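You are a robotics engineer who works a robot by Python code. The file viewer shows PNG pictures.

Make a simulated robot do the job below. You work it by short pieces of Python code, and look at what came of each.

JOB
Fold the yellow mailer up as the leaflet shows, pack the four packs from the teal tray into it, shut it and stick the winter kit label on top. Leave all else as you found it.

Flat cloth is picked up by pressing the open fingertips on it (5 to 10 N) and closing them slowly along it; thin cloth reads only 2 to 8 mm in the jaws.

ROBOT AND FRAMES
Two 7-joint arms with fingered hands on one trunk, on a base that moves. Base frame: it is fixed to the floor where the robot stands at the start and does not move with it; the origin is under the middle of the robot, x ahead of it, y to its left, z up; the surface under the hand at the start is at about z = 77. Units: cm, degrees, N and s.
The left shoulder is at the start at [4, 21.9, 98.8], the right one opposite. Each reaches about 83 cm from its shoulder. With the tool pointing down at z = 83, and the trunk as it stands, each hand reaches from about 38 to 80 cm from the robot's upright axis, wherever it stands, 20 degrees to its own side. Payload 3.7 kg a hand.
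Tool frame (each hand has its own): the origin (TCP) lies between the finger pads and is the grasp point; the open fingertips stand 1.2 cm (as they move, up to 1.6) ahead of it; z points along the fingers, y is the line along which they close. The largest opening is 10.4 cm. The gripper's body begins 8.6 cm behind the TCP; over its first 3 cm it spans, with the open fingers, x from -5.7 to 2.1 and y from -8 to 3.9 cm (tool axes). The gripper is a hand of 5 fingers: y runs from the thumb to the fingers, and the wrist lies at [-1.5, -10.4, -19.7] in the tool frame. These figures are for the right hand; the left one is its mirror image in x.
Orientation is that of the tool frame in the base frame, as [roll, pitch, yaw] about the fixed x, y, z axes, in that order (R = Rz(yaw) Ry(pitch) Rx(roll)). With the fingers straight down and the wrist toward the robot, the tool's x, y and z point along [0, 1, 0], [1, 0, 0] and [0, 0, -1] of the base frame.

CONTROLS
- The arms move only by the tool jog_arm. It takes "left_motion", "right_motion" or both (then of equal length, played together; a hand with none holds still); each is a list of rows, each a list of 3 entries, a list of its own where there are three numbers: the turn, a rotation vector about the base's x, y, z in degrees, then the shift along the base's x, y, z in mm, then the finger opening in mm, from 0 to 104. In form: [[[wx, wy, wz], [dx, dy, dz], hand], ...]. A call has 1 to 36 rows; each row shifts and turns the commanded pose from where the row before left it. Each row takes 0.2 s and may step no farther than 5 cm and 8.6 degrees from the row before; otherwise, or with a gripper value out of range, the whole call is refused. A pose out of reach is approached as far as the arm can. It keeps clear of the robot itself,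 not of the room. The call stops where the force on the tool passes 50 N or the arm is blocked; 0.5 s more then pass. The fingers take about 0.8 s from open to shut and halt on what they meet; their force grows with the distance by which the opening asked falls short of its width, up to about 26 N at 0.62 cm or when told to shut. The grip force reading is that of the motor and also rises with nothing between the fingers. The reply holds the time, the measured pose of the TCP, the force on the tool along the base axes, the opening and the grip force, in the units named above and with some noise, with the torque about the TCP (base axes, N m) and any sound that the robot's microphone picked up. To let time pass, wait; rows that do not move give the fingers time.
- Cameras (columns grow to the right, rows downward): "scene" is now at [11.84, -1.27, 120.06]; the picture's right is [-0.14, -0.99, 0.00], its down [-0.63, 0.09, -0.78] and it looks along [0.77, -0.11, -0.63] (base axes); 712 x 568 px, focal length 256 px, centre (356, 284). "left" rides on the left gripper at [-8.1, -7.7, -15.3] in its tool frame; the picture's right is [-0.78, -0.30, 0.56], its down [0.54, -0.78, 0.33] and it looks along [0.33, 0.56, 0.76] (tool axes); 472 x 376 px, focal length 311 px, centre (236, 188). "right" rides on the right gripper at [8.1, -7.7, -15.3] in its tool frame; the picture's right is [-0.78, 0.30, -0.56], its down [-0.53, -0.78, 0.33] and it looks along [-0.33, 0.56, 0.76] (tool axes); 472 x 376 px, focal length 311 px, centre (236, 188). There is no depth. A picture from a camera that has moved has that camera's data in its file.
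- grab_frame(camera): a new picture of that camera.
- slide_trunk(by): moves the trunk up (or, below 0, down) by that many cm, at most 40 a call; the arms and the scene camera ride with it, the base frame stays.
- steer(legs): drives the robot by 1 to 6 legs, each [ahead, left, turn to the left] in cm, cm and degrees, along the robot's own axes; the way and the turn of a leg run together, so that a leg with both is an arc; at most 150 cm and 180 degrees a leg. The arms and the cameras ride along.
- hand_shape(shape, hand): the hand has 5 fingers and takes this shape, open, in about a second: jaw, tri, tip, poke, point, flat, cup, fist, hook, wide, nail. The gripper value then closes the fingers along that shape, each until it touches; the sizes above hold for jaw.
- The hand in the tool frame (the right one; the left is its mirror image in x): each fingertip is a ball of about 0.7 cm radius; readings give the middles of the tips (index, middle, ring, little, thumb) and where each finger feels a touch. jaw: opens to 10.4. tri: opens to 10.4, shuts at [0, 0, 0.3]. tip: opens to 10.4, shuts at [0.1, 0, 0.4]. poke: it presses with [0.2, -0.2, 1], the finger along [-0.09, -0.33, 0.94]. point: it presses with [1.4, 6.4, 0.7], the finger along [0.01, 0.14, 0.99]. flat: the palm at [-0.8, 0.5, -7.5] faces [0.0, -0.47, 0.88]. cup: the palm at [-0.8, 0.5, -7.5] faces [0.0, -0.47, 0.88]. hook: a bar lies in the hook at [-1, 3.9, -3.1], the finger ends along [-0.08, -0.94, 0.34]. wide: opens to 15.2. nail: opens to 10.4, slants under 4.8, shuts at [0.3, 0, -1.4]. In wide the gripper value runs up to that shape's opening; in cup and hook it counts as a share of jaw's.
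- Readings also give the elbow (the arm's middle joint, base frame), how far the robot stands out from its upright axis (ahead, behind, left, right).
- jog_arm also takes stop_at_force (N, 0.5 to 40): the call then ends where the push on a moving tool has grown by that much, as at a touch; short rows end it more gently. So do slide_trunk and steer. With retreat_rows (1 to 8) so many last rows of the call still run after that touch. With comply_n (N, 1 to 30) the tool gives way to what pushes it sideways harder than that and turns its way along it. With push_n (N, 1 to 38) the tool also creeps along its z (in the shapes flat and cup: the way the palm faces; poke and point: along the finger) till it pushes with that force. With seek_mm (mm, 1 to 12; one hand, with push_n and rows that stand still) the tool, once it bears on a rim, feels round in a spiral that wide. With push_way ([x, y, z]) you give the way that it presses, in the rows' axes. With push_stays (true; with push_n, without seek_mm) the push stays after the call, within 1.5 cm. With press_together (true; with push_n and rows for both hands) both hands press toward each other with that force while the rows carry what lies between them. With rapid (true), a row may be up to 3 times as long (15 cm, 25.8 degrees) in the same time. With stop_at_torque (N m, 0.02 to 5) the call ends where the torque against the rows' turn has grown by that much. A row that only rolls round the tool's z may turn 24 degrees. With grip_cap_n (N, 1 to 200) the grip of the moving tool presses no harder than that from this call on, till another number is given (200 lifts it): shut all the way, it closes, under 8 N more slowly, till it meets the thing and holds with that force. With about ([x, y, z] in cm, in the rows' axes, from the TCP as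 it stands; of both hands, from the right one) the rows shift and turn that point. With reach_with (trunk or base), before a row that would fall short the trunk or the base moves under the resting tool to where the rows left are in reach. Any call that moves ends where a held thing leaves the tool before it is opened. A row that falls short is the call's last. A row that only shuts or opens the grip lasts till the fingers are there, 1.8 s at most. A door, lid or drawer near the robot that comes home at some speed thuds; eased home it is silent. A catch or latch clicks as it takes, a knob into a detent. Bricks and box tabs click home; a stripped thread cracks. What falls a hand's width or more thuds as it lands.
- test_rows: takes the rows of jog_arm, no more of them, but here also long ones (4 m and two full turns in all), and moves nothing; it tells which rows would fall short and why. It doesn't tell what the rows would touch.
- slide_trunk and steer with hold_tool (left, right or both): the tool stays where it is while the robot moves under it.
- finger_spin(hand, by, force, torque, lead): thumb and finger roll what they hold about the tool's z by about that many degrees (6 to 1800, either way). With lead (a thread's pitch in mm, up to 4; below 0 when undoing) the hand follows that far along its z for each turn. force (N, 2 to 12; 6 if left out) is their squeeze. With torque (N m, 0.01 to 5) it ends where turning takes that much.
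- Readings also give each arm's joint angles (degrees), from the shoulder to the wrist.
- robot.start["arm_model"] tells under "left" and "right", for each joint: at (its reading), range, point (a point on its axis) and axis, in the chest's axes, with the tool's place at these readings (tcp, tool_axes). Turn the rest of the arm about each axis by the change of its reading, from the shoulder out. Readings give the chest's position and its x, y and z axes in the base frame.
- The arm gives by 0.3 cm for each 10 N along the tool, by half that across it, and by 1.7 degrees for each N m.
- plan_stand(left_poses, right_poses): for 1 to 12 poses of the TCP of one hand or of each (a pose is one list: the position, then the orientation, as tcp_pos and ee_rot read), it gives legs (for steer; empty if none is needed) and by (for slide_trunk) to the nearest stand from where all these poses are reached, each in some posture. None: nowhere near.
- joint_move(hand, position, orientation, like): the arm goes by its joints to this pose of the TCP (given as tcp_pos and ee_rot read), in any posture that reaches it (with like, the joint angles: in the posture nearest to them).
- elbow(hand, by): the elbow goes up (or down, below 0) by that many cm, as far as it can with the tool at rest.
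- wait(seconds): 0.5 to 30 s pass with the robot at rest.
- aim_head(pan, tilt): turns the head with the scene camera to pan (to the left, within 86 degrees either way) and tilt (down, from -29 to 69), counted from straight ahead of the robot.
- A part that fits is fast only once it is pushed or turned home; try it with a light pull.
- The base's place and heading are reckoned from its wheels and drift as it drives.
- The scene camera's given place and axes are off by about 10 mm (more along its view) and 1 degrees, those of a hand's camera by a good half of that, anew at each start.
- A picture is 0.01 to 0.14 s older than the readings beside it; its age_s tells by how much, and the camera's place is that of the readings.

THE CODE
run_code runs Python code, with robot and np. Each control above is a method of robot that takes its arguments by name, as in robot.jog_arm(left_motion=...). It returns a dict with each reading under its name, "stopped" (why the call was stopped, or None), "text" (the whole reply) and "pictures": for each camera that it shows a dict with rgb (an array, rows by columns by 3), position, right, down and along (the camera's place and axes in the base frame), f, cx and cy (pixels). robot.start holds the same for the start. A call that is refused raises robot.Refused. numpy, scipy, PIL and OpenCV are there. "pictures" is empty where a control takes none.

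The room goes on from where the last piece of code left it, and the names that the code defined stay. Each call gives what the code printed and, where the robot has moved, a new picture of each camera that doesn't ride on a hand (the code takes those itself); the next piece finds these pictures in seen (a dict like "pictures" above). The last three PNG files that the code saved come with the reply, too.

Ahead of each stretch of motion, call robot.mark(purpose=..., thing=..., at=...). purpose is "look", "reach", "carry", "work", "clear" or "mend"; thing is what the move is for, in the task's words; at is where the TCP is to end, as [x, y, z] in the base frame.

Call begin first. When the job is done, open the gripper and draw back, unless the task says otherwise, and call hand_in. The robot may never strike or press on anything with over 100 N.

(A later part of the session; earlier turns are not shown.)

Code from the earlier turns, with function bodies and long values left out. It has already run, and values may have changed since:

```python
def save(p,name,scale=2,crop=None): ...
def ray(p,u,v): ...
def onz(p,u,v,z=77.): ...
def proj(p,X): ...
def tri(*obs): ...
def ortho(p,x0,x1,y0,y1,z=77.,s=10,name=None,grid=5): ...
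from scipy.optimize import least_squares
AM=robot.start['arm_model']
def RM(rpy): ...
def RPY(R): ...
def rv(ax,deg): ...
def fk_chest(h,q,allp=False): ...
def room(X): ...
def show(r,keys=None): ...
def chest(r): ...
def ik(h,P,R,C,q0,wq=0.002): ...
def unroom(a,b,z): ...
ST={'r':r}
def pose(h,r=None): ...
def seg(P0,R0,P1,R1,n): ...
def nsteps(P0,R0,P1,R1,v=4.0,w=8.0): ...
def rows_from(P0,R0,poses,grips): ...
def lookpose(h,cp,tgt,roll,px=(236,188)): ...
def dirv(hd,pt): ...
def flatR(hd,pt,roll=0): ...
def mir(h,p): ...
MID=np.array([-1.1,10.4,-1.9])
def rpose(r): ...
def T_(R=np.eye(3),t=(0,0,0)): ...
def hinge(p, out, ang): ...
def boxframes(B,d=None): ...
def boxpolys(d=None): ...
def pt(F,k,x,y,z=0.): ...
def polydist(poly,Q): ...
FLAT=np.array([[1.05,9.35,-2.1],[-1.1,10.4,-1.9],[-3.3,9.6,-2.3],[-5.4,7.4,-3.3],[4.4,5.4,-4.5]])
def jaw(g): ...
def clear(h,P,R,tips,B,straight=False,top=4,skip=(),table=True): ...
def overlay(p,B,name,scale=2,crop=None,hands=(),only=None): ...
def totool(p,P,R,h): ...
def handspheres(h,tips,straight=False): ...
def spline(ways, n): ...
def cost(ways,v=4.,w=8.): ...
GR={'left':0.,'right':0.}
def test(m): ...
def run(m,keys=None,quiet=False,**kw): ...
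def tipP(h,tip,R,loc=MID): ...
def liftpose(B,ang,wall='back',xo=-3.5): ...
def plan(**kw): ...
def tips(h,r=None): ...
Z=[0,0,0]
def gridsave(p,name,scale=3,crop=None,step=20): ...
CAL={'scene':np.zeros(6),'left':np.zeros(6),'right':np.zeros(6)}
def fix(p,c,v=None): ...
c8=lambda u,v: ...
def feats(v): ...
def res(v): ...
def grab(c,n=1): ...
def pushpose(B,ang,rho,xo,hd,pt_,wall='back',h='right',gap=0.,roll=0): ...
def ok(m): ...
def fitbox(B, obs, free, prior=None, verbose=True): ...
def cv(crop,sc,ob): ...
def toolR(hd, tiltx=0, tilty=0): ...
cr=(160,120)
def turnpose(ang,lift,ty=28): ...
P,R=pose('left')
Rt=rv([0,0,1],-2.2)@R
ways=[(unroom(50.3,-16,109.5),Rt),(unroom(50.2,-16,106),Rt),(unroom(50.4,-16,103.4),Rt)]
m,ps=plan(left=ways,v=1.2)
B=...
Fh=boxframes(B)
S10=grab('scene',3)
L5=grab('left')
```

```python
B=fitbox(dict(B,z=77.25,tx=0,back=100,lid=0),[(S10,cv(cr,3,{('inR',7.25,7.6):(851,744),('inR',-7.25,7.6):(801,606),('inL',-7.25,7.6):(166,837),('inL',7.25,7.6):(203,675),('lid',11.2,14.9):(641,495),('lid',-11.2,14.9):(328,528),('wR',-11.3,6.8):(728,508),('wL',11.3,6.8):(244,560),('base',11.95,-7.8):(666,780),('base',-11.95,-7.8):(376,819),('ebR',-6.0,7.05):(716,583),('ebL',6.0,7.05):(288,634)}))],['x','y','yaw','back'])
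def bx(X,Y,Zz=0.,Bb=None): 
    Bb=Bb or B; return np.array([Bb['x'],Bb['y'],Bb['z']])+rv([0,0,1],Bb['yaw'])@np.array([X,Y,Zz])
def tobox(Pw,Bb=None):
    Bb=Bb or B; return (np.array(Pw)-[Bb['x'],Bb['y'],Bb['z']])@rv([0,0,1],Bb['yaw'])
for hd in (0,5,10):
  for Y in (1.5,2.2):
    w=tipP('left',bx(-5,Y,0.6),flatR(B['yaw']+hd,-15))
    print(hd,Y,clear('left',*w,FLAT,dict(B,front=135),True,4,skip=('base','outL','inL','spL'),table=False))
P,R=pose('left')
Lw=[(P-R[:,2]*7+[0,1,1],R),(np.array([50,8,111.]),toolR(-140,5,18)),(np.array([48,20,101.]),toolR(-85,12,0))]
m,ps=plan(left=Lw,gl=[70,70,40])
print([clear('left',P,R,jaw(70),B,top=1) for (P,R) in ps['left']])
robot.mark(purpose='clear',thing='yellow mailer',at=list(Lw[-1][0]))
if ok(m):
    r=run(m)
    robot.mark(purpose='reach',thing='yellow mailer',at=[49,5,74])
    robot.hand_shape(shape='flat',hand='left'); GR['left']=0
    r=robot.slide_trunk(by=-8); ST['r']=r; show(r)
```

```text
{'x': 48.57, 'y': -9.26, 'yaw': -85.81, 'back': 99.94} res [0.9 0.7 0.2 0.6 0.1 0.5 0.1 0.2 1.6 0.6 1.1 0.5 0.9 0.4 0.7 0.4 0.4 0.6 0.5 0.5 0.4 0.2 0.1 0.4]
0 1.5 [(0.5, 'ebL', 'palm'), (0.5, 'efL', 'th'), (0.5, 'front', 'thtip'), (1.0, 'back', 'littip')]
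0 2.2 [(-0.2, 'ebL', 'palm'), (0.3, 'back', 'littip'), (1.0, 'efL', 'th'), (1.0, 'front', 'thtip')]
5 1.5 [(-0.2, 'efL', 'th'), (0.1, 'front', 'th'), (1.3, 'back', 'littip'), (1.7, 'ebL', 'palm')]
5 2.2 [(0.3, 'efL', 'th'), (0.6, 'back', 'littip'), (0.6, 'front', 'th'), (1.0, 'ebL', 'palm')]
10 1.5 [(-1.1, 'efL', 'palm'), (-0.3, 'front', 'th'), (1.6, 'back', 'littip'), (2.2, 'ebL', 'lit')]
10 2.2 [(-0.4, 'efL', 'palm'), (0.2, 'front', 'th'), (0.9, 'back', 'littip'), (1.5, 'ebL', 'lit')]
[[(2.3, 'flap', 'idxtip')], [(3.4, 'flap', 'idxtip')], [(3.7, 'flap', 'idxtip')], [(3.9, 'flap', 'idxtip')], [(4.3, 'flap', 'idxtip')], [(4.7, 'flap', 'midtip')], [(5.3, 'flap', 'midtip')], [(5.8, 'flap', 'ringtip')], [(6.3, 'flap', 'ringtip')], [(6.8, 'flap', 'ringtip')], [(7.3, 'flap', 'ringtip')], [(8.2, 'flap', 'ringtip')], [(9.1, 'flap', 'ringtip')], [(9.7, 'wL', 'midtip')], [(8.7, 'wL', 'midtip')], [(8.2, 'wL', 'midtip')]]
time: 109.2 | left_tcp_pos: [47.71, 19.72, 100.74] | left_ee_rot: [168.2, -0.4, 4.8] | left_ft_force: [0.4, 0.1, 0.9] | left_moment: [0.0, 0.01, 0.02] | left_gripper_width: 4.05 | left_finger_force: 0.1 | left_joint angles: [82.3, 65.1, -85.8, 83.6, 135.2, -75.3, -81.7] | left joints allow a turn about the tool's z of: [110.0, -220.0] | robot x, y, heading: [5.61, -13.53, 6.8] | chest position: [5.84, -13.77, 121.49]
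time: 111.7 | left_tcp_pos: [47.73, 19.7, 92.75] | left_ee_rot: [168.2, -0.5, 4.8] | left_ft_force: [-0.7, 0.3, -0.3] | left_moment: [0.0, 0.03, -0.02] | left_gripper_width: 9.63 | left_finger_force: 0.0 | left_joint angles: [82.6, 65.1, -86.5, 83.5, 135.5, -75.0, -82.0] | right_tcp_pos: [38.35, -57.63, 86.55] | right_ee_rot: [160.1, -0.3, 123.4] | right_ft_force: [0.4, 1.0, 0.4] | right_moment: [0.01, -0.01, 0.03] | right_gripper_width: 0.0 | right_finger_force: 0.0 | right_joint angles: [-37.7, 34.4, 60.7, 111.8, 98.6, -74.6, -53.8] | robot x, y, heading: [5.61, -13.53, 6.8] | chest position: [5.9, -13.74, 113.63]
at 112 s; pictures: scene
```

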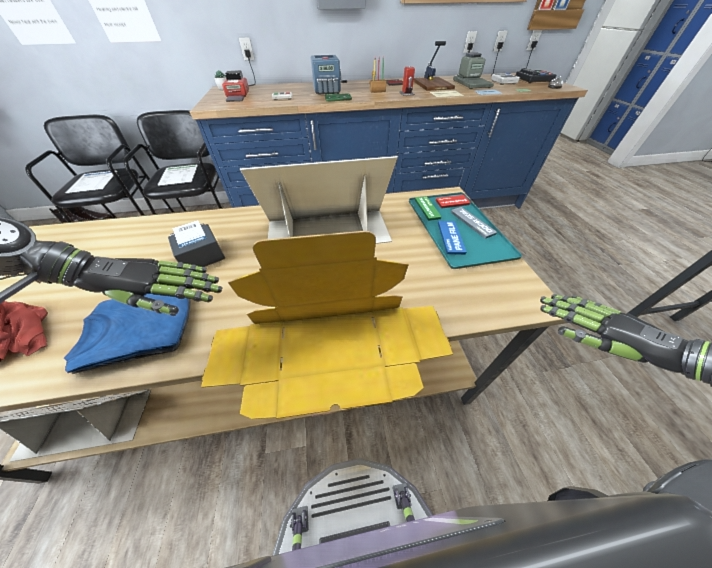

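```python
def inpose(B,ang,rho,xo,hd,pt_,wall='back',h='right',gap=0.,roll=0):
    # fingertips on the inner face
    F=boxframes(dict(B,**{wall:ang})); R=flatR(hd,pt_,roll)
    P=pt(F,wall,xo,rho,0.8)-R@mir(h,MID)
    d=((mir(h,FLAT)@R.T+P-F[wall][:3,3])@F[wall][:3,2]).min()-0.8-gap
    return P-F[wall][:3,2]*d,R
Rh=flatR(B['yaw']+1.5,-17)
Lw=[tipP('left',bx(-12,1.0,7),Rh),tipP('left',bx(-5,1.7,1.6),Rh)]
Rw=[tipP('right',bx(20,-4,14),flatR(38,-10)),inpose(B,100,11,2,40,-12,gap=1.5)]
m,ps=plan(left=Lw,right=Rw,v=3)
print([clear('left',P,R,FLAT,B,True,1,skip=('base',),table=False) for (P,R) in ps['left']][-6:])
print([clear('right',P,R,FLAT,B,True,1) for (P,R) in ps['right']][-6:])
robot.mark(purpose='reach',thing='yellow mailer',at=list(Lw[-1][0]))
if ok(m):
    r=run(m)
    robot.mark(purpose='work',thing='yellow mailer',at=list(Lw[-1][0]-[0,0,1.5]))
    r=run({'left_motion':[[Z,[0,0,-8],0]]}, quiet=True)
    r=run({'left_motion':[[Z,Z,0]]*6},push_n=19,push_way=[0,0,-1],push_stays=True); print(tips('left'))
    L5=grab('left'); R5=grab('right'); overlay(L5,B,'a.png',2); overlay(R5,B,'b.png',2)
```

```text
[[(0.6, 'ebL', 'littip')], [(0.7, 'ebL', 'littip')], [(0.8, 'ebL', 'littip')], [(0.8, 'back', 'littip')], [(0.7, 'back', 'littip')], [(0.6, 'ebL', 'palm')]]
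[[(7.1, 'wR', 'ringtip')], [(6.3, 'wR', 'ringtip')], [(5.2, 'wR', 'ringtip')], [(4.1, 'lid', 'ringtip')], [(2.8, 'lid', 'ringtip')], [(1.5, 'lid', 'ringtip')]]
NOT IN REACH right hand would fall short: row 8, 9, 10, 11 (row 8: joint 4 at its end (1 is at the shoulder); short by 2.4 cm and 0.0 degrees; another posture of the arm reaches the last pose; with reach_with the robot looks for a place from which the rows are in reach)
left fingertips at the last pose, as now bent (base frame): [[47.5, -3.4, 79.2], [49.9, -4.2, 78.8], [52.0, -3.2, 79.1], [54.0, -0.6, 79.9], [
at 112 s; pictures: scene
```

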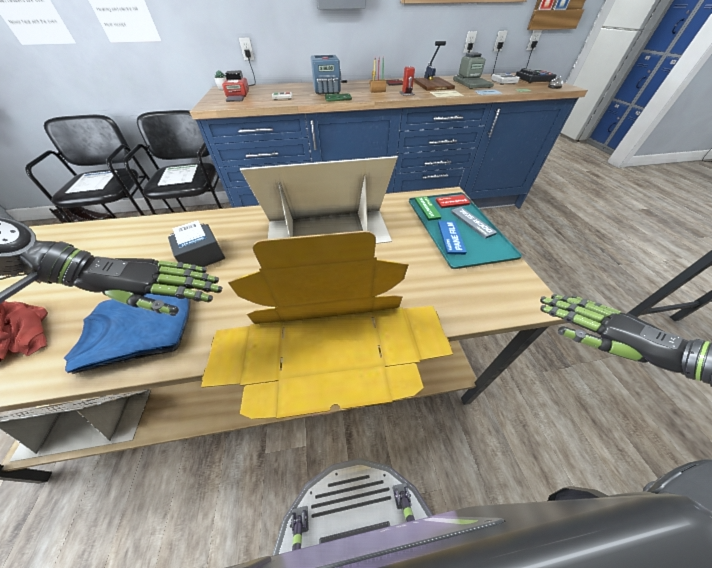

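```python
def wdist(h,ps):
    c,Rc=chest(ST['r']); sh=c+Rc@np.array(AM[h]['point'][1])
    return np.array([np.linalg.norm(P+R@mir(h,[-1.5,-10.45,-19.72])-sh) for P,R in ps]).round()
Lw=[tipP('left',bx(-12,0.3,7),Rh),tipP('left',bx(-5,1.5,1.6),Rh)]
Rw=[tipP('right',bx(20,-3,12),flatR(45,-2)),inpose(B,100,11,2,50,-3,gap=1.5)]
m,ps=plan(left=Lw,right=Rw,v=3); print(wdist('right',ps['right']))
print([clear('right',P,R,FLAT,B,True,1) for (P,R) in ps['right']][-6:])
robot.mark(purpose='reach',thing='yellow mailer',at=list(Lw[-1][0]))
if ok(m):
    r=run(m)
    robot.mark(purpose='work',thing='yellow mailer',at=list(Lw[-1][0]-[0,0,1.5]))
    r=run({'left_motion':[[Z,[0,0,-8],0]]}, quiet=True)
    r=run({'left_motion':[[Z,Z,0]]*6},push_n=19,push_way=[0,0,-1],push_stays=True); print(tips('left'))
    L5=grab('left'); R5=grab('right'); overlay(L5,B,'a.png',2); overlay(R5,B,'b.png',2)
```

```text
[36. 34. 32. 31. 30. 29. 28. 27. 27. 27. 27. 27. 28. 30.]
[[(6.5, 'wR', 'ringtip')], [(5.6, 'wR', 'ringtip')], [(4.7, 'wR', 'ringtip')], [(3.7, 'lid', 'ringtip')], [(2.6, 'lid', 'ringtip')], [(1.5, 'lid', 'ringtip')]]
time: 115.6 | left_tcp_pos: [47.44, 5.7, 74.9] | left_ee_rot: [168.8, 0.3, 5.8] | left_ft_force: [0.0, -0.1, 0.0] | left_moment: [-0.03, -0.02, 0.0] | left_gripper_width: 9.63 | left_finger_force: 0.1 | left_joint angles: [65.6, 49.3, -94.2, 86.9, 127.6, -45.2, -81.2] | right_tcp_pos: [45.22, -17.13, 81.23] | right_ee_rot: [155.0, -0.2, 140.0] | right_ft_force: [0.2, 0.7, -1.2] | right_moment: [-0.03, 0.0, 0.01] | right_gripper_width: 0.0 | right_finger_force: 0.1 | right_joint angles: [-9.3, 12.9, -8.6, 129.9, 39.3, -61.5, -26.5] | left joints allow a turn about the tool's z of: [130.0, -30.0] | right joints allow a turn about the tool's z of: [30.0, -280.0] | robot x, y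, heading: [5.61, -13.53, 6.8] | chest position: [5.85, -13.64, 113.53]
time: 117.8 | left_tcp_pos: [47.75, 5.61, 72.72] | left_ee_rot: [166.1, -0.4, 5.9] | left_ft_force: [-1.2, 4.2, 13.0] | left_mean force: [-0.71, 2.85, 8.5] | left_still pressing with: 19 | left_moment: [-1.38, -0.34, -0.04] | left_gripper_width: 0.0 | left_finger_force: 0.0 | left_touch: [[-1.23, 9.71, -2.2], [0.99, 10.97, -1.95], [3.35, 9.89, -2.24], -, -] | left_joint angles: [60.4, 47.7, -90.8, 82.5, 130.6, -45.5, -87.9] | left joints allow a turn about the tool's z of: [130.0, -30.0] | robot x, y, heading: [5.61, -13.53, 6.9] | chest position: [5.9, -13.58, 113.56]
[[47.46 -3.34 77.86]
 [49.76 -4.39 77.61]
 [51.89 -3.1  77.85]
 [53.89 -0.31 78.06]
 [44.06  1.   78.62]]
at 118 s; pictures: scene, a.png, b.png
```

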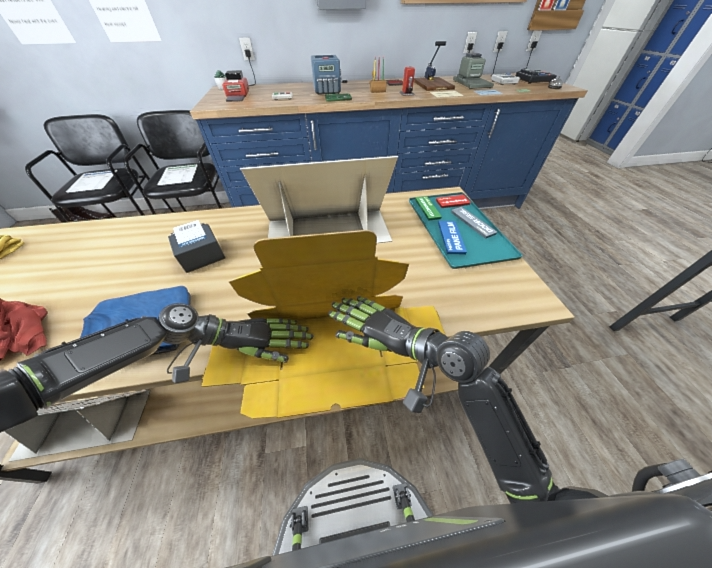

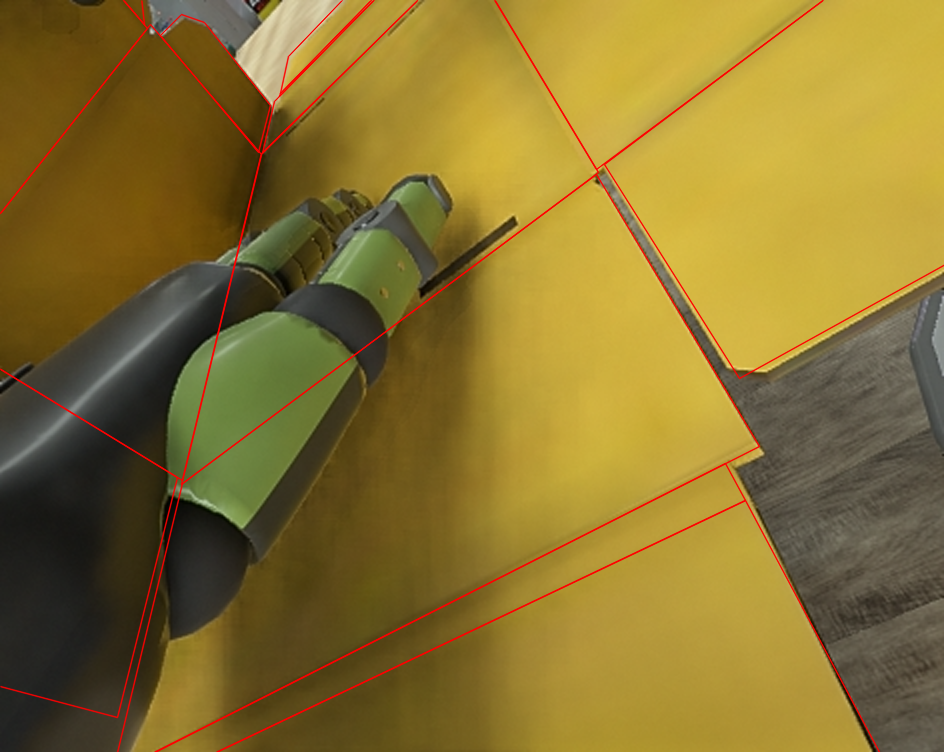

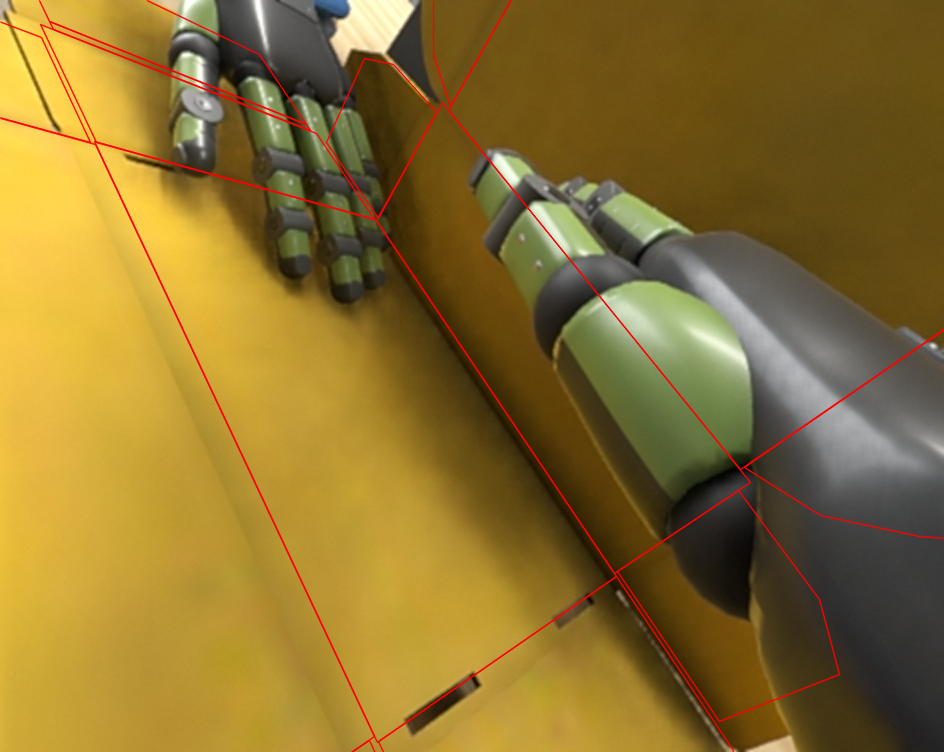

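```python
F=boxframes(B); TL=tips('left'); TR=tips('right')
obsR=[(pt(F,'base',-11.95,-7.85),(60,130)),(pt(F,'base',11.43,-5.6),(412,727)),(pt(F,'base',11.43,-2.5),(476,680)),(pt(F,'base',11.43,2.5),(556,622)),(pt(F,'base',11.43,5.6),(590,600)),(pt(F,'base',-11.43,-5.6),(126,157)),
(pt(F,'ebL',6.0,7.05),(352,50)),(TL[0],(294,264)),(TL[1],(346,287)),(TL[2],(373,275)),(TL[4],(195,153)),(TR[4],(502,182))]
def f(v):
    q=fix(R5['raw'],'right',v); return np.concatenate([(proj(q,X)-np.array(uv)/2)/2 for X,uv in obsR]+[v/[.4,.4,.5,.5,.5,.5]])
s=least_squares(f,np.zeros(6),loss='soft_l1'); print(s.x,s.fun.round(1)); CAL['right']=s.x.copy()
angs=(95,80,65,50)
Rw=[inpose(B,a,11,2,np.interp(a,[50,100],[45,50]),np.interp(a,[50,100],[-12,-3])) for a in angs]
print([clear('right',*w,FLAT,dict(B,back=a),True,2) for w,a in zip(Rw,angs)])
back=[Rw[2],Rw[1],inpose(B,105,11,2,50,-3,gap=0.5)]
m,ps=plan(right=Rw,v=1.8)
robot.mark(purpose='work',thing='yellow mailer',at=list(Rw[-1][0]))
if ok(m):
    r=run(m); S10=grab('scene'); overlay(S10,dict(B,back=52,lid=-6),'a.png',3,(160,120,560,440))
    m,ps=plan(right=back,v=1.8); r=run(m)
    L5=grab('left'); S10=grab('scene'); overlay(S10,dict(B,back=88),'b.png',3,(160,120,560,440)); overlay(L5,dict(B,back=88),'c.png',2)
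```

```text
[ 0.24 -0.01  1.72  0.41 -0.03  0.11] [-0.3 -0.1 -0.8 -0.2  0.4 -0.5  0.1  0.2  0.6 -0.6  0.2 -0.2  0.6 -0.5  0.1 -0.8 -0.6  1.1 -0.6  0.2 -0.2  0.7  0.6  1.   0.6 -0.   3.4  0.8 -0.1
  0.2]
[[(0.0, 'lid', 'ringtip'), (2.3, 'back', 'ringtip')], [(0.0, 'lid', 'ringtip'), (2.5, 'back', 'ringtip')], [(0.0, 'lid', 'ringtip'), (2.6, 'back', 'midtip')], [(0.0, 'lid', 'ringtip'), (2.5, 'back', 'midtip')]]
time: 119.5 | right_tcp_pos: [55.1, -16.18, 81.99] | right_ee_rot: [164.1, 0.1, 135.2] | right_ft_force: [-1.1, -0.3, 0.5] | right_moment: [0.0, -0.02, 0.03] | right_gripper_width: 0.0 | right_finger_force: 0.0 | right_touch: [-, -, [-3.5, 9.97, -1.98], -, -] | right_joint angles: [14.2, 12.9, -15.5, 113.2, 32.1, -70.9, -13.9] | right joints allow a turn about the tool's z of: [40.0, -200.0] | robot x, y, heading: [5.61, -13.53, 6.8] | chest position: [5.93, -13.62, 113.57]
time: 121.2 | right_tcp_pos: [44.91, -17.09, 81.25] | right_ee_rot: [154.4, 0.2, 139.6] | right_ft_force: [0.0, -0.3, 0.0] | right_moment: [-0.01, -0.02, 0.0] | right_gripper_width: 0.0 | right_finger_force: 0.0 | right_joint angles: [-8.7, 18.4, -12.4, 130.1, 38.2, -56.7, -21.0] | right joints allow a turn about the tool's z of: [30.0, -280.0] | robot x, y, heading: [5.61, -13.53, 6.8] | chest position: [5.75, -13.59, 113.6]
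at 121 s; pictures: scene, a.png, b.png, c.png
```

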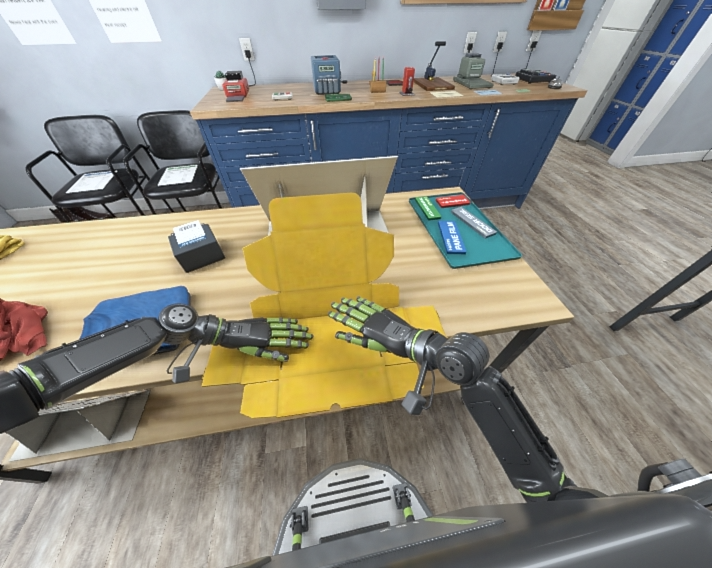

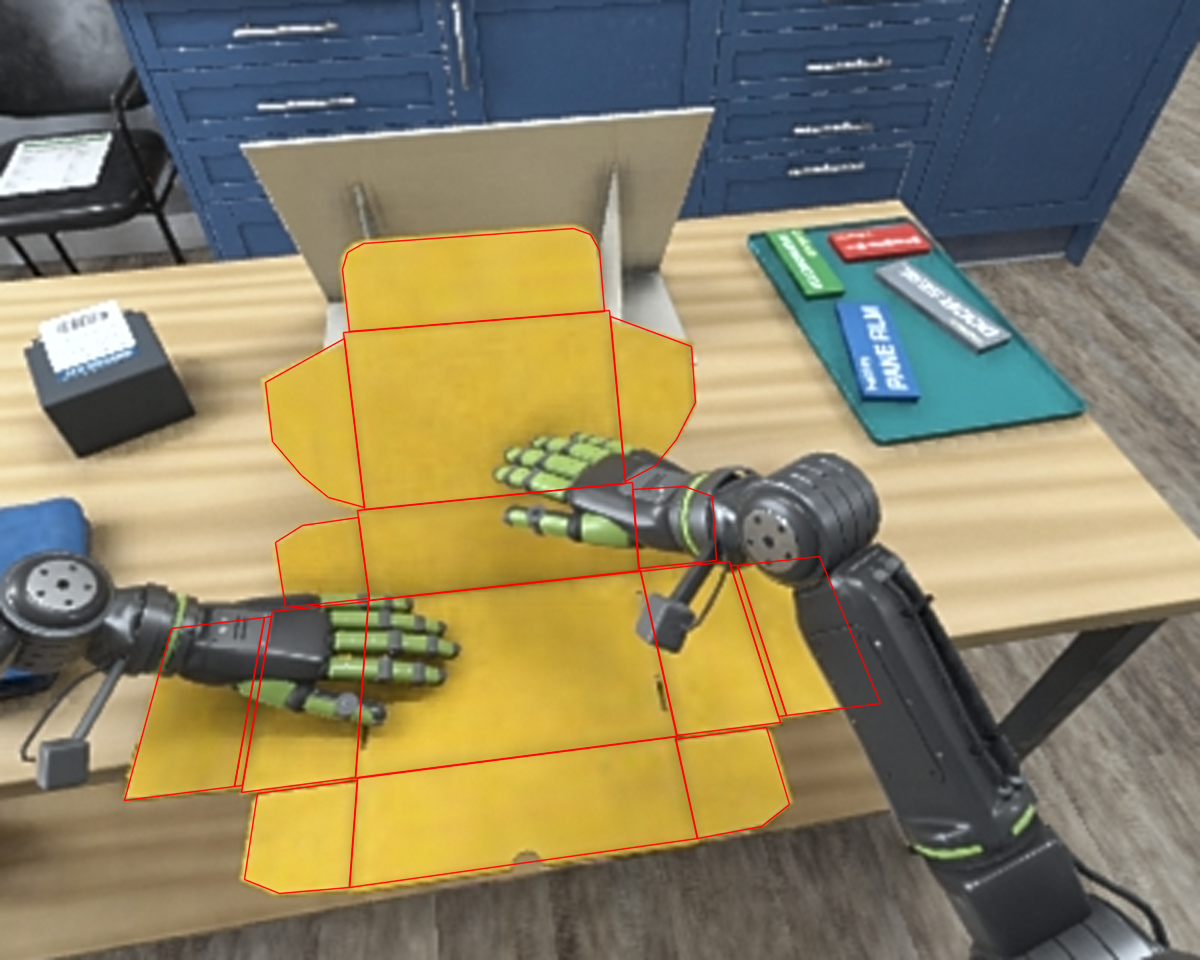

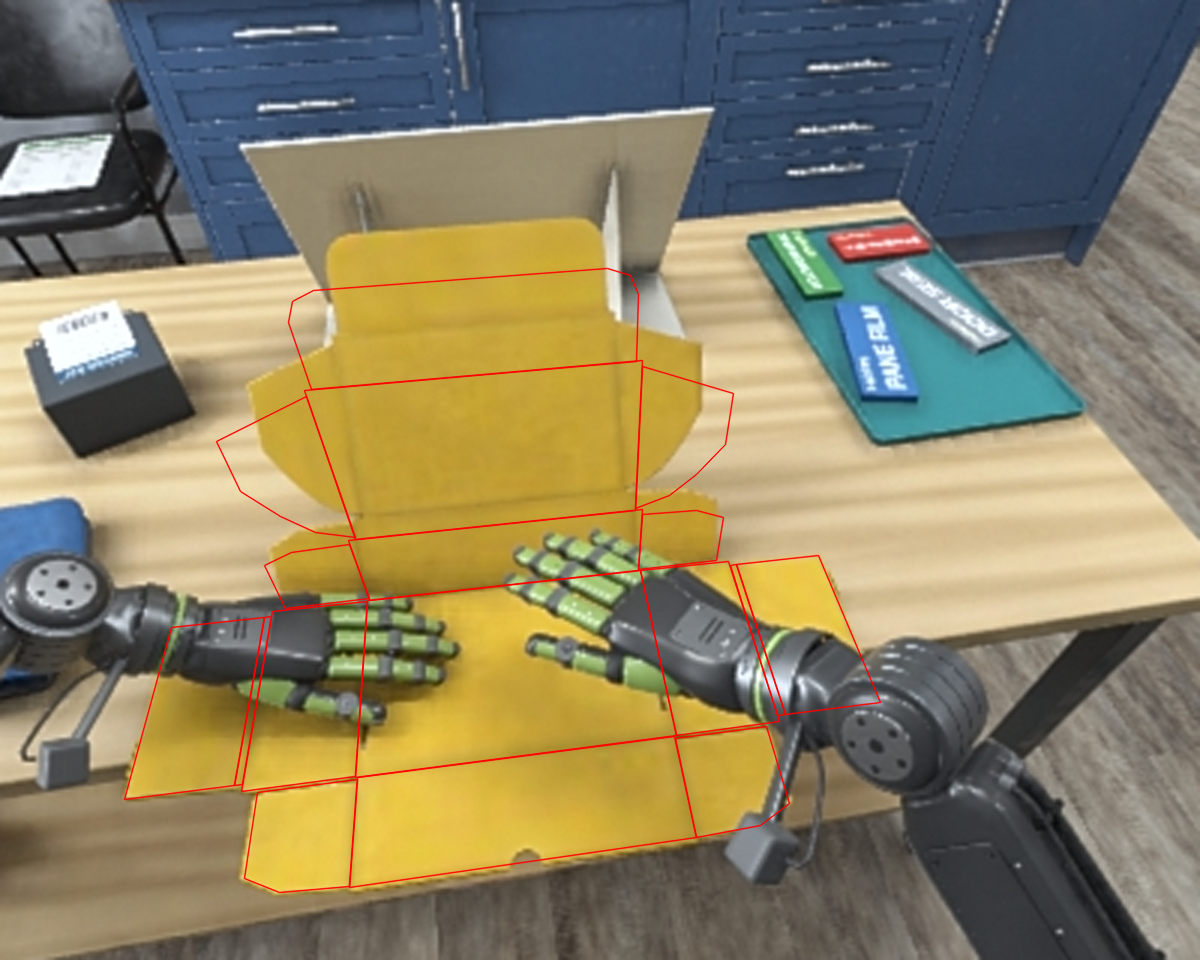

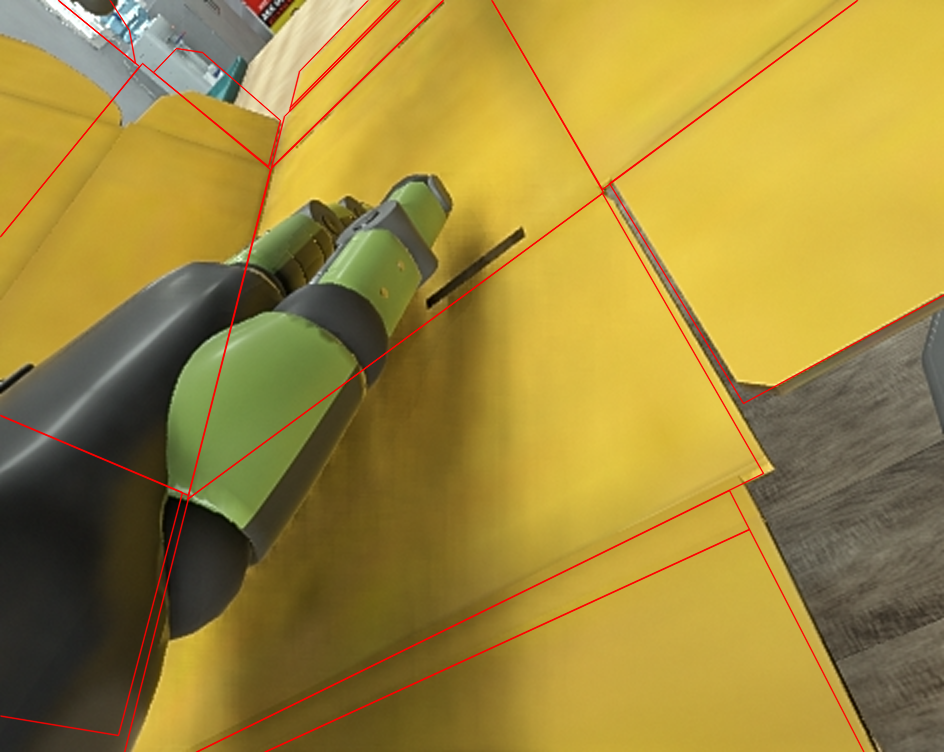

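```python
B=fitbox(dict(B,back=63,lid=-3),[(S10,cv(cr,3,{('lid',11.2,14.9):(617,316),('lid',-11.2,14.9):(333,340),('wR',-11.3,6.8):(701,343),('wL',11.3,6.8):(247,386),('ebR',-6.0,7.05):(716,498),('ebL',6.0,7.05):(271,548)})),(L5,cv((0,0),2,{('lid',11.2,0):(124,124),('ebR',-6.0,7.05):(192,92)}))],['back','lid'])
def frameR(z,y):
    z=np.array(z,float); z/=np.linalg.norm(z); y=np.array(y,float); y=y-z*(y@z); y/=np.linalg.norm(y); return np.stack([np.cross(y,z),y,z],1)
def bd(v,Bb=None): return rv([0,0,1],(Bb or B)['yaw'])@np.array(v,float)
def pullpose(ang,g=55,back=0.,dX=0.):
    F=boxframes(dict(B,back=ang,lid=np.interp(ang,[63,130],[-3,9])))
    tip=pt(F,'lid',12.6+dX,8.0,-0.9-back)
    el=np.interp(ang,[63,130],[-20,22]); y=bd([0,np.cos(np.radians(el)),np.sin(np.radians(el))])
    R=frameR(bd([-1,0,0]),y)@rv([1,0,0],np.interp(ang,[63,130],[0,14]))
    return tip-R@jaw(g)[1],R
for a in (63,80,100,115,130):
    w=pullpose(a); print(a,w[0],wdist('right',[w]),clear('right',*w,jaw(55),dict(B,back=a,lid=np.interp(a,[63,130],[-3,9])),top=5))
Rh=flatR(B['yaw']+3,-17); wl=tipP('left',bx(-16,1.2,0.6),Rh)
print(clear('left',*wl,FLAT,dict(B,back=132,lid=9),True,4,skip=('base','outL','inL','spL'),table=False), room(wl[0]+wl[1]@[1.5,-10.45,-19.7]),(wl[0]+wl[1]@[1.5,-10.45,-19.7])[2],room(wl[0]+wl[1]@[-8.7,-9.1,-17.6]))
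```

```text
{'back': 62.26, 'lid': -2.28} res [0.  2.3 1.  2.5 0.3 1.1 0.4 0.1 0.3 0.4 0.1 0.8 2.1 0.2 1.8 1. ]
63 [ 62.83 -21.25  93.07] [46.] [(-0.2, 'wR', 'idxtip'), (0.8, 'lid', 'idxtip'), (4.8, 'flap', 'idxtip'), (5.0, 'back', 'littip'), (5.0, 'ebR', 'littip')]
80 [ 57.78 -21.83  94.49] [43.] [(0.1, 'wR', 'idxtip'), (0.9, 'lid', 'midtip'), (4.8, 'flap', 'idxtip'), (4.9, 'back', 'littip'), (4.9, 'ebR', 'littip')]
100 [ 51.53 -22.54  94.03] [41.] [(-0.2, 'wR', 'littip'), (0.9, 'lid', 'midtip'), (4.8, 'back', 'littip'), (4.8, 'ebR', 'lit'), (4.9, 'flap', 'idxtip')]
115 [ 47.13 -23.05  92.15] [40.] [(-0.5, 'wR', 'littip'), (0.9, 'lid', 'midtip'), (4.6, 'ebR', 'lit'), (4.8, 'back', 'littip'), (5.0, 'flap', 'idxtip')]
130 [ 43.38 -23.5   89.11] [41.] [(-0.7, 'wR', 'littip'), (0.9, 'lid', 'midtip'), (4.4, 'ebR', 'lit'), (4.9, 'back', 'littip'), (5.2, 'flap', 'idxtip')]
[(0.3, 'ebL', 'littip'), (3.9, 'efL', 'thtip'), (5.1, 'back', 'ringtip'), (5.7, 'wL', 'midtip')] [49.38 24.7 ] 91.30174924629632 [39.19 22.94]
at 121 s; pictures: none, as the robot has not moved
```

```python
robot.mark(purpose='mend',thing='yellow mailer',at=list(pullpose(63)[0]))
P,R=pose('left')
Lw=[(P+[0,0.5,2.6],Rh),tipP('left',bx(-16,0.5,2.4),Rh),tipP('left',bx(-16,0.5,0.9),Rh)]
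pre=pullpose(62,g=70,back=2.5,dX=11)
Rw=[tipP('right',bx(14,1,13),flatR(60,-4)),(pre[0]+[-3,-5,0],pre[1])]
m,ps=plan(left=Lw,right=Rw,v=3)
print([clear('right',P,R,FLAT,B,True,1) for (P,R) in ps['right']])
print(clear('right',*Rw[-1],jaw(104),B,top=2))
if ok(m):
    r=run(m)
    r=run({'left_motion':[[Z,Z,0]]*5},push_n=19,push_way=[0,0,-1],push_stays=True)
    r=robot.hand_shape(shape='jaw',hand='right'); ST['r']=r; GR['right']=104
    m,ps=plan(right=[pre,pullpose(62,back=1.5)],v=2.5,gr=[104,70,55,55])
    print([clear('right',P,R,jaw(row[2]),B,top=1) for (P,R),row in zip(ps['right'],m['right_motion'])])
    if ok(m):
        r=run(m,keys=['left','right']); R5=grab('right'); overlay(R5,B,'b.png',2)
```

```text
[[(8.5, 'back', 'ringtip')], [(9.2, 'back', 'ringtip')], [(9.8, 'ebR', 'littip')], [(10.2, 'ebR', 'littip')], [(9.8, 'ebR', 'ringtip')], [(9.5, 'wR', 'ringtip')], [(9.1, 'wR', 'ringtip')], [(8.8, 'wR', 'ringtip')], [(8.3, 'wR', 'midtip')], [(7.9, 'wR', 'midtip')], [(7.9, 'wR', 'midtip')], [(8.1, 'wR', 'midtip')], [(8.6, 'wR', 'midtip')], [(9.0, 'table', 'littip')], [(8.5, 'table', 'littip')], [(7.9, 'table', 'littip')], [(7.4, 'table', 'littip')], [(6.9, 'table', 'littip')], [(6.4, 'table', 'littip')]]
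[(8.0, 'table', 'littip'), (9.8, 'wR', 'midtip')]
time: 126.3 | left_tcp_pos: [45.61, 16.46, 73.73] | left_ee_rot: [170.0, 0.4, 6.7] | left_ft_force: [-1.7, 0.5, 13.3] | left_moment: [-1.27, -0.35, -0.13] | left_gripper_width: 0.0 | left_finger_force: 0.1 | left_touch: [[-1.22, 9.61, -1.93], [1.09, 10.7, -1.79], [3.34, 9.73, -1.98], -, -] | left_joint angles: [61.5, 58.2, -90.6, 79.5, 133.7, -55.0, -95.8] | right_tcp_pos: [62.51, -37.04, 91.79] | right_ee_rot: [-89.3, -70.0, 3.7] | right_ft_force: [-0.1, 0.1, -0.2] | right_moment: [0.04, -0.02, 0.01] | right_gripper_width: 0.0 | right_finger_force: 0.1 | right_joint angles: [19.3, 41.0, -0.1, 74.5, 112.0, -65.0, 30.3] | left joints allow a turn about the tool's z of: [120.0, -40.0] | right joints allow a turn about the tool's z of: [90.0, -70.0] | robot x, y, heading: [5.61, -13.53, 6.8] | chest position: [5.81, -13.9, 113.72]
time: 127.8 | left_tcp_pos: [45.57, 16.25, 73.39] | left_ee_rot: [169.0, 0.0, 6.8] | left_ft_force: [-1.8, -0.5, 18.1] | left_mean force: [-1.29, 0.34, 16.84] | left_still pressing with: 19 | left_moment: [-1.69, -0.45, -0.16] | left_gripper_width: 9.61 | left_finger_force: 0.2 | left_touch: [[-1.21, 9.51, -1.92], [1.13, 10.64, -1.69], [3.38, 9.62, -1.86], -, -] | left_joint angles: [60.6, 58.1, -89.9, 78.9, 134.7, -55.2, -97.0] | left joints allow a turn about the tool's z of: [120.0, -40.0] | robot x, y, heading: [5.61, -13.53, 6.8] | chest position: [5.76, -13.92, 113.72]
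[[(8.0, 'table', 'littip')], [(6.9, 'wR', 'idxtip')], [(4.7, 'wR', 'idxtip')], [(2.9, 'wR', 'idxtip')], [(1.9, 'wR', 'idxtip')], [(1.8, 'wR', 'idxtip')], [(1.1, 'wR', 'palm')]]
time: 131.5 | left_tcp_pos: [45.6, 16.25, 73.38] | left_ee_rot: [168.8, 0.1, 6.7] | left_ft_force: [-0.9, -0.2, 18.3] | left_still pressing with: 19 | left_moment: [-1.78, -0.49, -0.12] | left_gripper_width: 0.0 | left_finger_force: 0.1 | left_touch: [-, [1.12, 10.64, -1.72], [3.3, 9.69, -1.91], -, -] | left_joint angles: [60.8, 58.2, -89.8, 79.2, 134.7, -55.2, -96.9] | right_tcp_pos: [64.47, -21.17, 92.18] | right_ee_rot: [-89.3, -70.0, 3.7] | right_ft_force: [0.2, 0.0, -0.5] | right_moment: [-0.03, 0.03, 0.01] | right_gripper_width: 5.53 | right_finger_force: 0.0 | right_joint angles: [25.6, 30.5, -15.0, 84.6, 95.9, -48.4, 45.6] | right joints allow a turn about the tool's z of: [110.0, -90.0] | robot x, y, heading: [5.61, -13.53, 6.8] | chest position: [5.73, -13.83, 113.46]
at 132 s; pictures: scene, b.png
```

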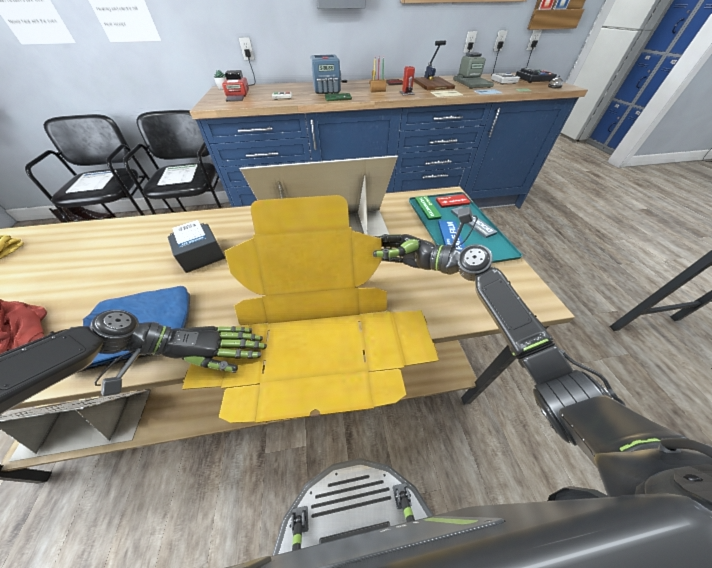

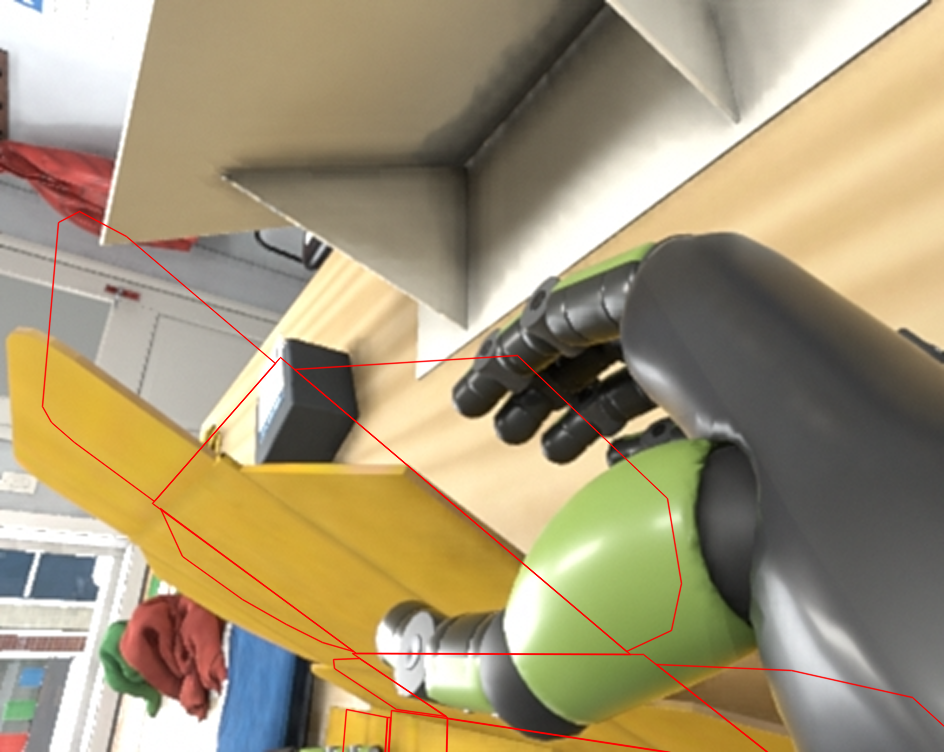

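```python
S10=grab('scene',3); L5=grab('left',2)
gridsave(S10,'a.png',4,(160,170,480,440)); gridsave(L5,'b.png',2)
```

```text
at 132 s; pictures: a.png, b.png
```

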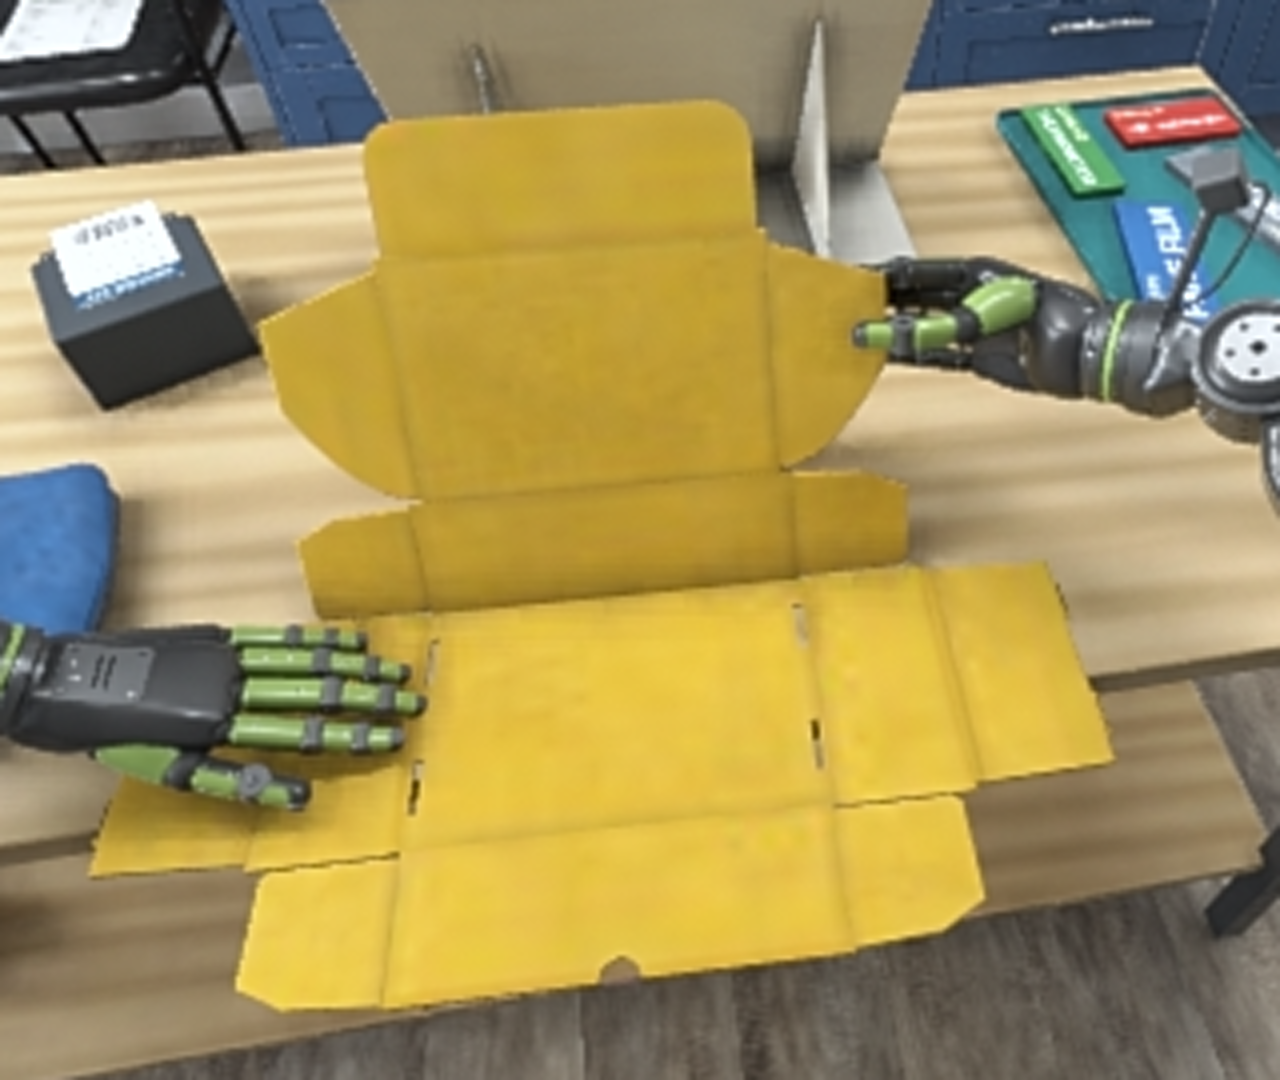

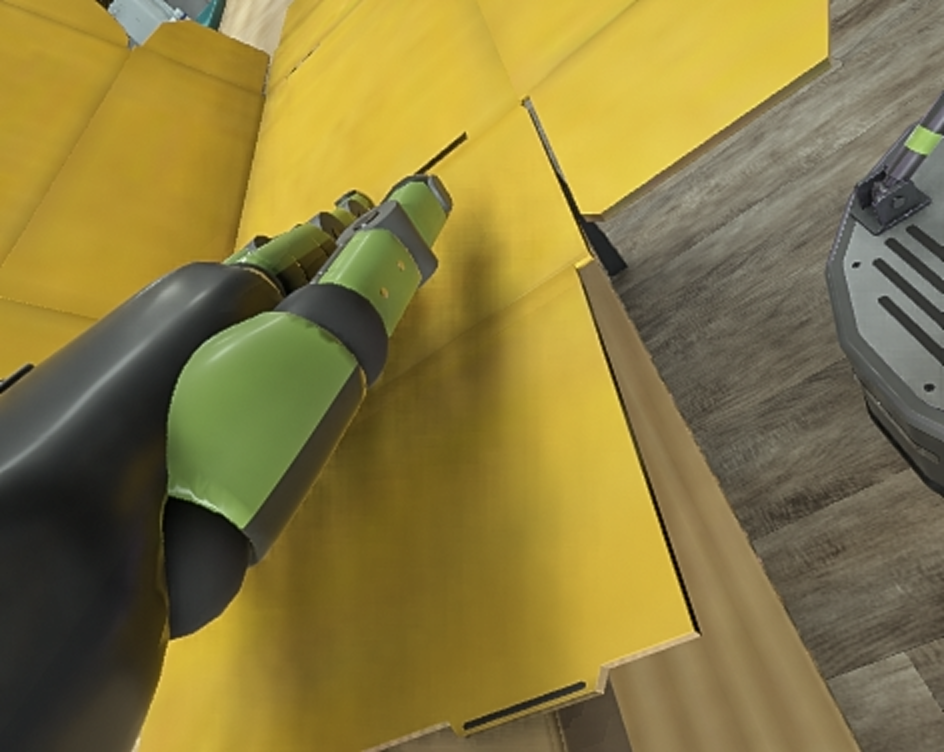

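```python
B=fitbox(B,[(S10,cv((160,170),4,{('inR',7.25,7.6):(1112,759),('inR',-7.25,7.6):(1046,563),('inL',-7.25,7.6):(90,877),('lid',11.2,14.9):(764,229),('lid',-11.2,14.9):(375,262),('wL',11.3,6.8):(259,326),('base',11.95,-7.8):(832,805),('base',-11.95,-7.8):(399,854),('base',11.95,7.8):(800,578),('ebR',-6.0,7.05):(908,485),('ebL',6.0,7.05):(298,542),('outR',7.75,8.05):(977,788)})),
 (L5,cv((0,0),2,{('lid',11.2,0):(129,47),('ebR',-6.0,7.05):(267,54),('base',-11.95,-7.8):(522,101),('outL',-7.75,8.05):(592,260),('inL',-7.25,7.6):(697,632)}))],['x','y','yaw','back','lid'])
print(tobox(tips('left')))
for a in (115,122,130): print(a,clear('left',*pose('left'),FLAT,dict(B,back=a,lid=9),True,3,skip=('base','outL','inL','spL'),table=False))
print(room(bx(-12,0)),room(bx(0,0)),room(bx(0,-7.8)),room(bx(20,-7.8)),room(bx(-20,-7.8)))
```

```text
{'x': 47.76, 'y': -5.62, 'yaw': -87.13, 'back': 64.4, 'lid': 1.83} res [ 1.   1.2  0.   0.7  0.1  0.5  1.8  0.3  1.1  1.5  0.3  0.3  0.9  0.2  0.1  0.6  0.5  0.5  0.7  0.3  0.8  1.3  0.1  0.1  0.3  0.1 28.2 12.7  1.2
  0.4  0.1  0.3  2.1  0.3]
[[-12.69  -1.71   0.7 ]
 [-11.94   0.73   0.33]
 [-13.07   2.88   0.39]
 [-15.58   4.93   1.11]
 [-17.2   -4.84   1.86]]
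115 [(1.6, 'ebL', 'lit'), (2.5, 'efL', 'thtip'), (3.8, 'back', 'littip')]
122 [(1.1, 'ebL', 'lit'), (2.5, 'efL', 'thtip'), (3.5, 'back', 'ringtip')]
130 [(0.5, 'ebL', 'lit'), (2.5, 'efL', 'thtip'), (3.1, 'back', 'ringtip')]
[47.58  0.57] [ 46.72 -11.4 ] [ 38.94 -10.84] [ 37.5  -30.78] [40.38  9.11]
at 132 s; pictures: none, as the robot has not moved
```

```python
Rw=[pullpose(63,back=1.0)]+[pullpose(a) for a in (70,85,100,115,128)]
m,ps=plan(right=Rw,v=2.2,w=5)
robot.mark(purpose='mend',thing='yellow mailer',at=list(Rw[-1][0]))
if ok(m):
    r=run(m,keys=['left','right'])
    S10=grab('scene',2); L5=grab('left'); Bq=dict(B,back=128,lid=9)
    overlay(S10,Bq,'a.png',4,(160,170,480,440)); overlay(L5,Bq,'b.png',2)
```

```text
time: 134.4 | left_tcp_pos: [45.57, 16.3, 73.6] | left_ee_rot: [168.9, 0.1, 7.0] | left_ft_force: [-1.6, -2.0, 19.2] | left_still pressing with: 19 | left_moment: [-1.74, -0.45, -0.09] | left_gripper_width: 0.0 | left_finger_force: 0.1 | left_touch: [[-1.11, 9.45, -1.94], [1.16, 10.5, -1.59], [3.29, 9.65, -1.77], [5.77, 4.78, -6.6], -] | left_joint angles: [60.8, 58.2, -89.8, 79.2, 134.8, -55.3, -96.7] | right_tcp_pos: [42.83, -19.55, 89.64] | right_ee_rot: [103.0, -68.9, -176.9] | right_ft_force: [1.2, 0.2, 1.2] | right_moment: [0.02, -0.04, 0.01] | right_gripper_width: 5.56 | right_finger_force: 0.1 | right_touch: [-, -, [-2.99, 3.01, 0.09], [-4.49, 3.31, -1.11], -] | right_joint angles: [-9.8, 21.0, 1.6, 108.5, 116.0, -58.2, -14.9] | right joints allow a turn about the tool's z of: [210.0, -150.0] | robot x, y, heading: [5.61, -13.53, 6.8] | chest position: [5.59, -13.72, 113.49]
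at 134 s; pictures: scene, a.png, b.png
```

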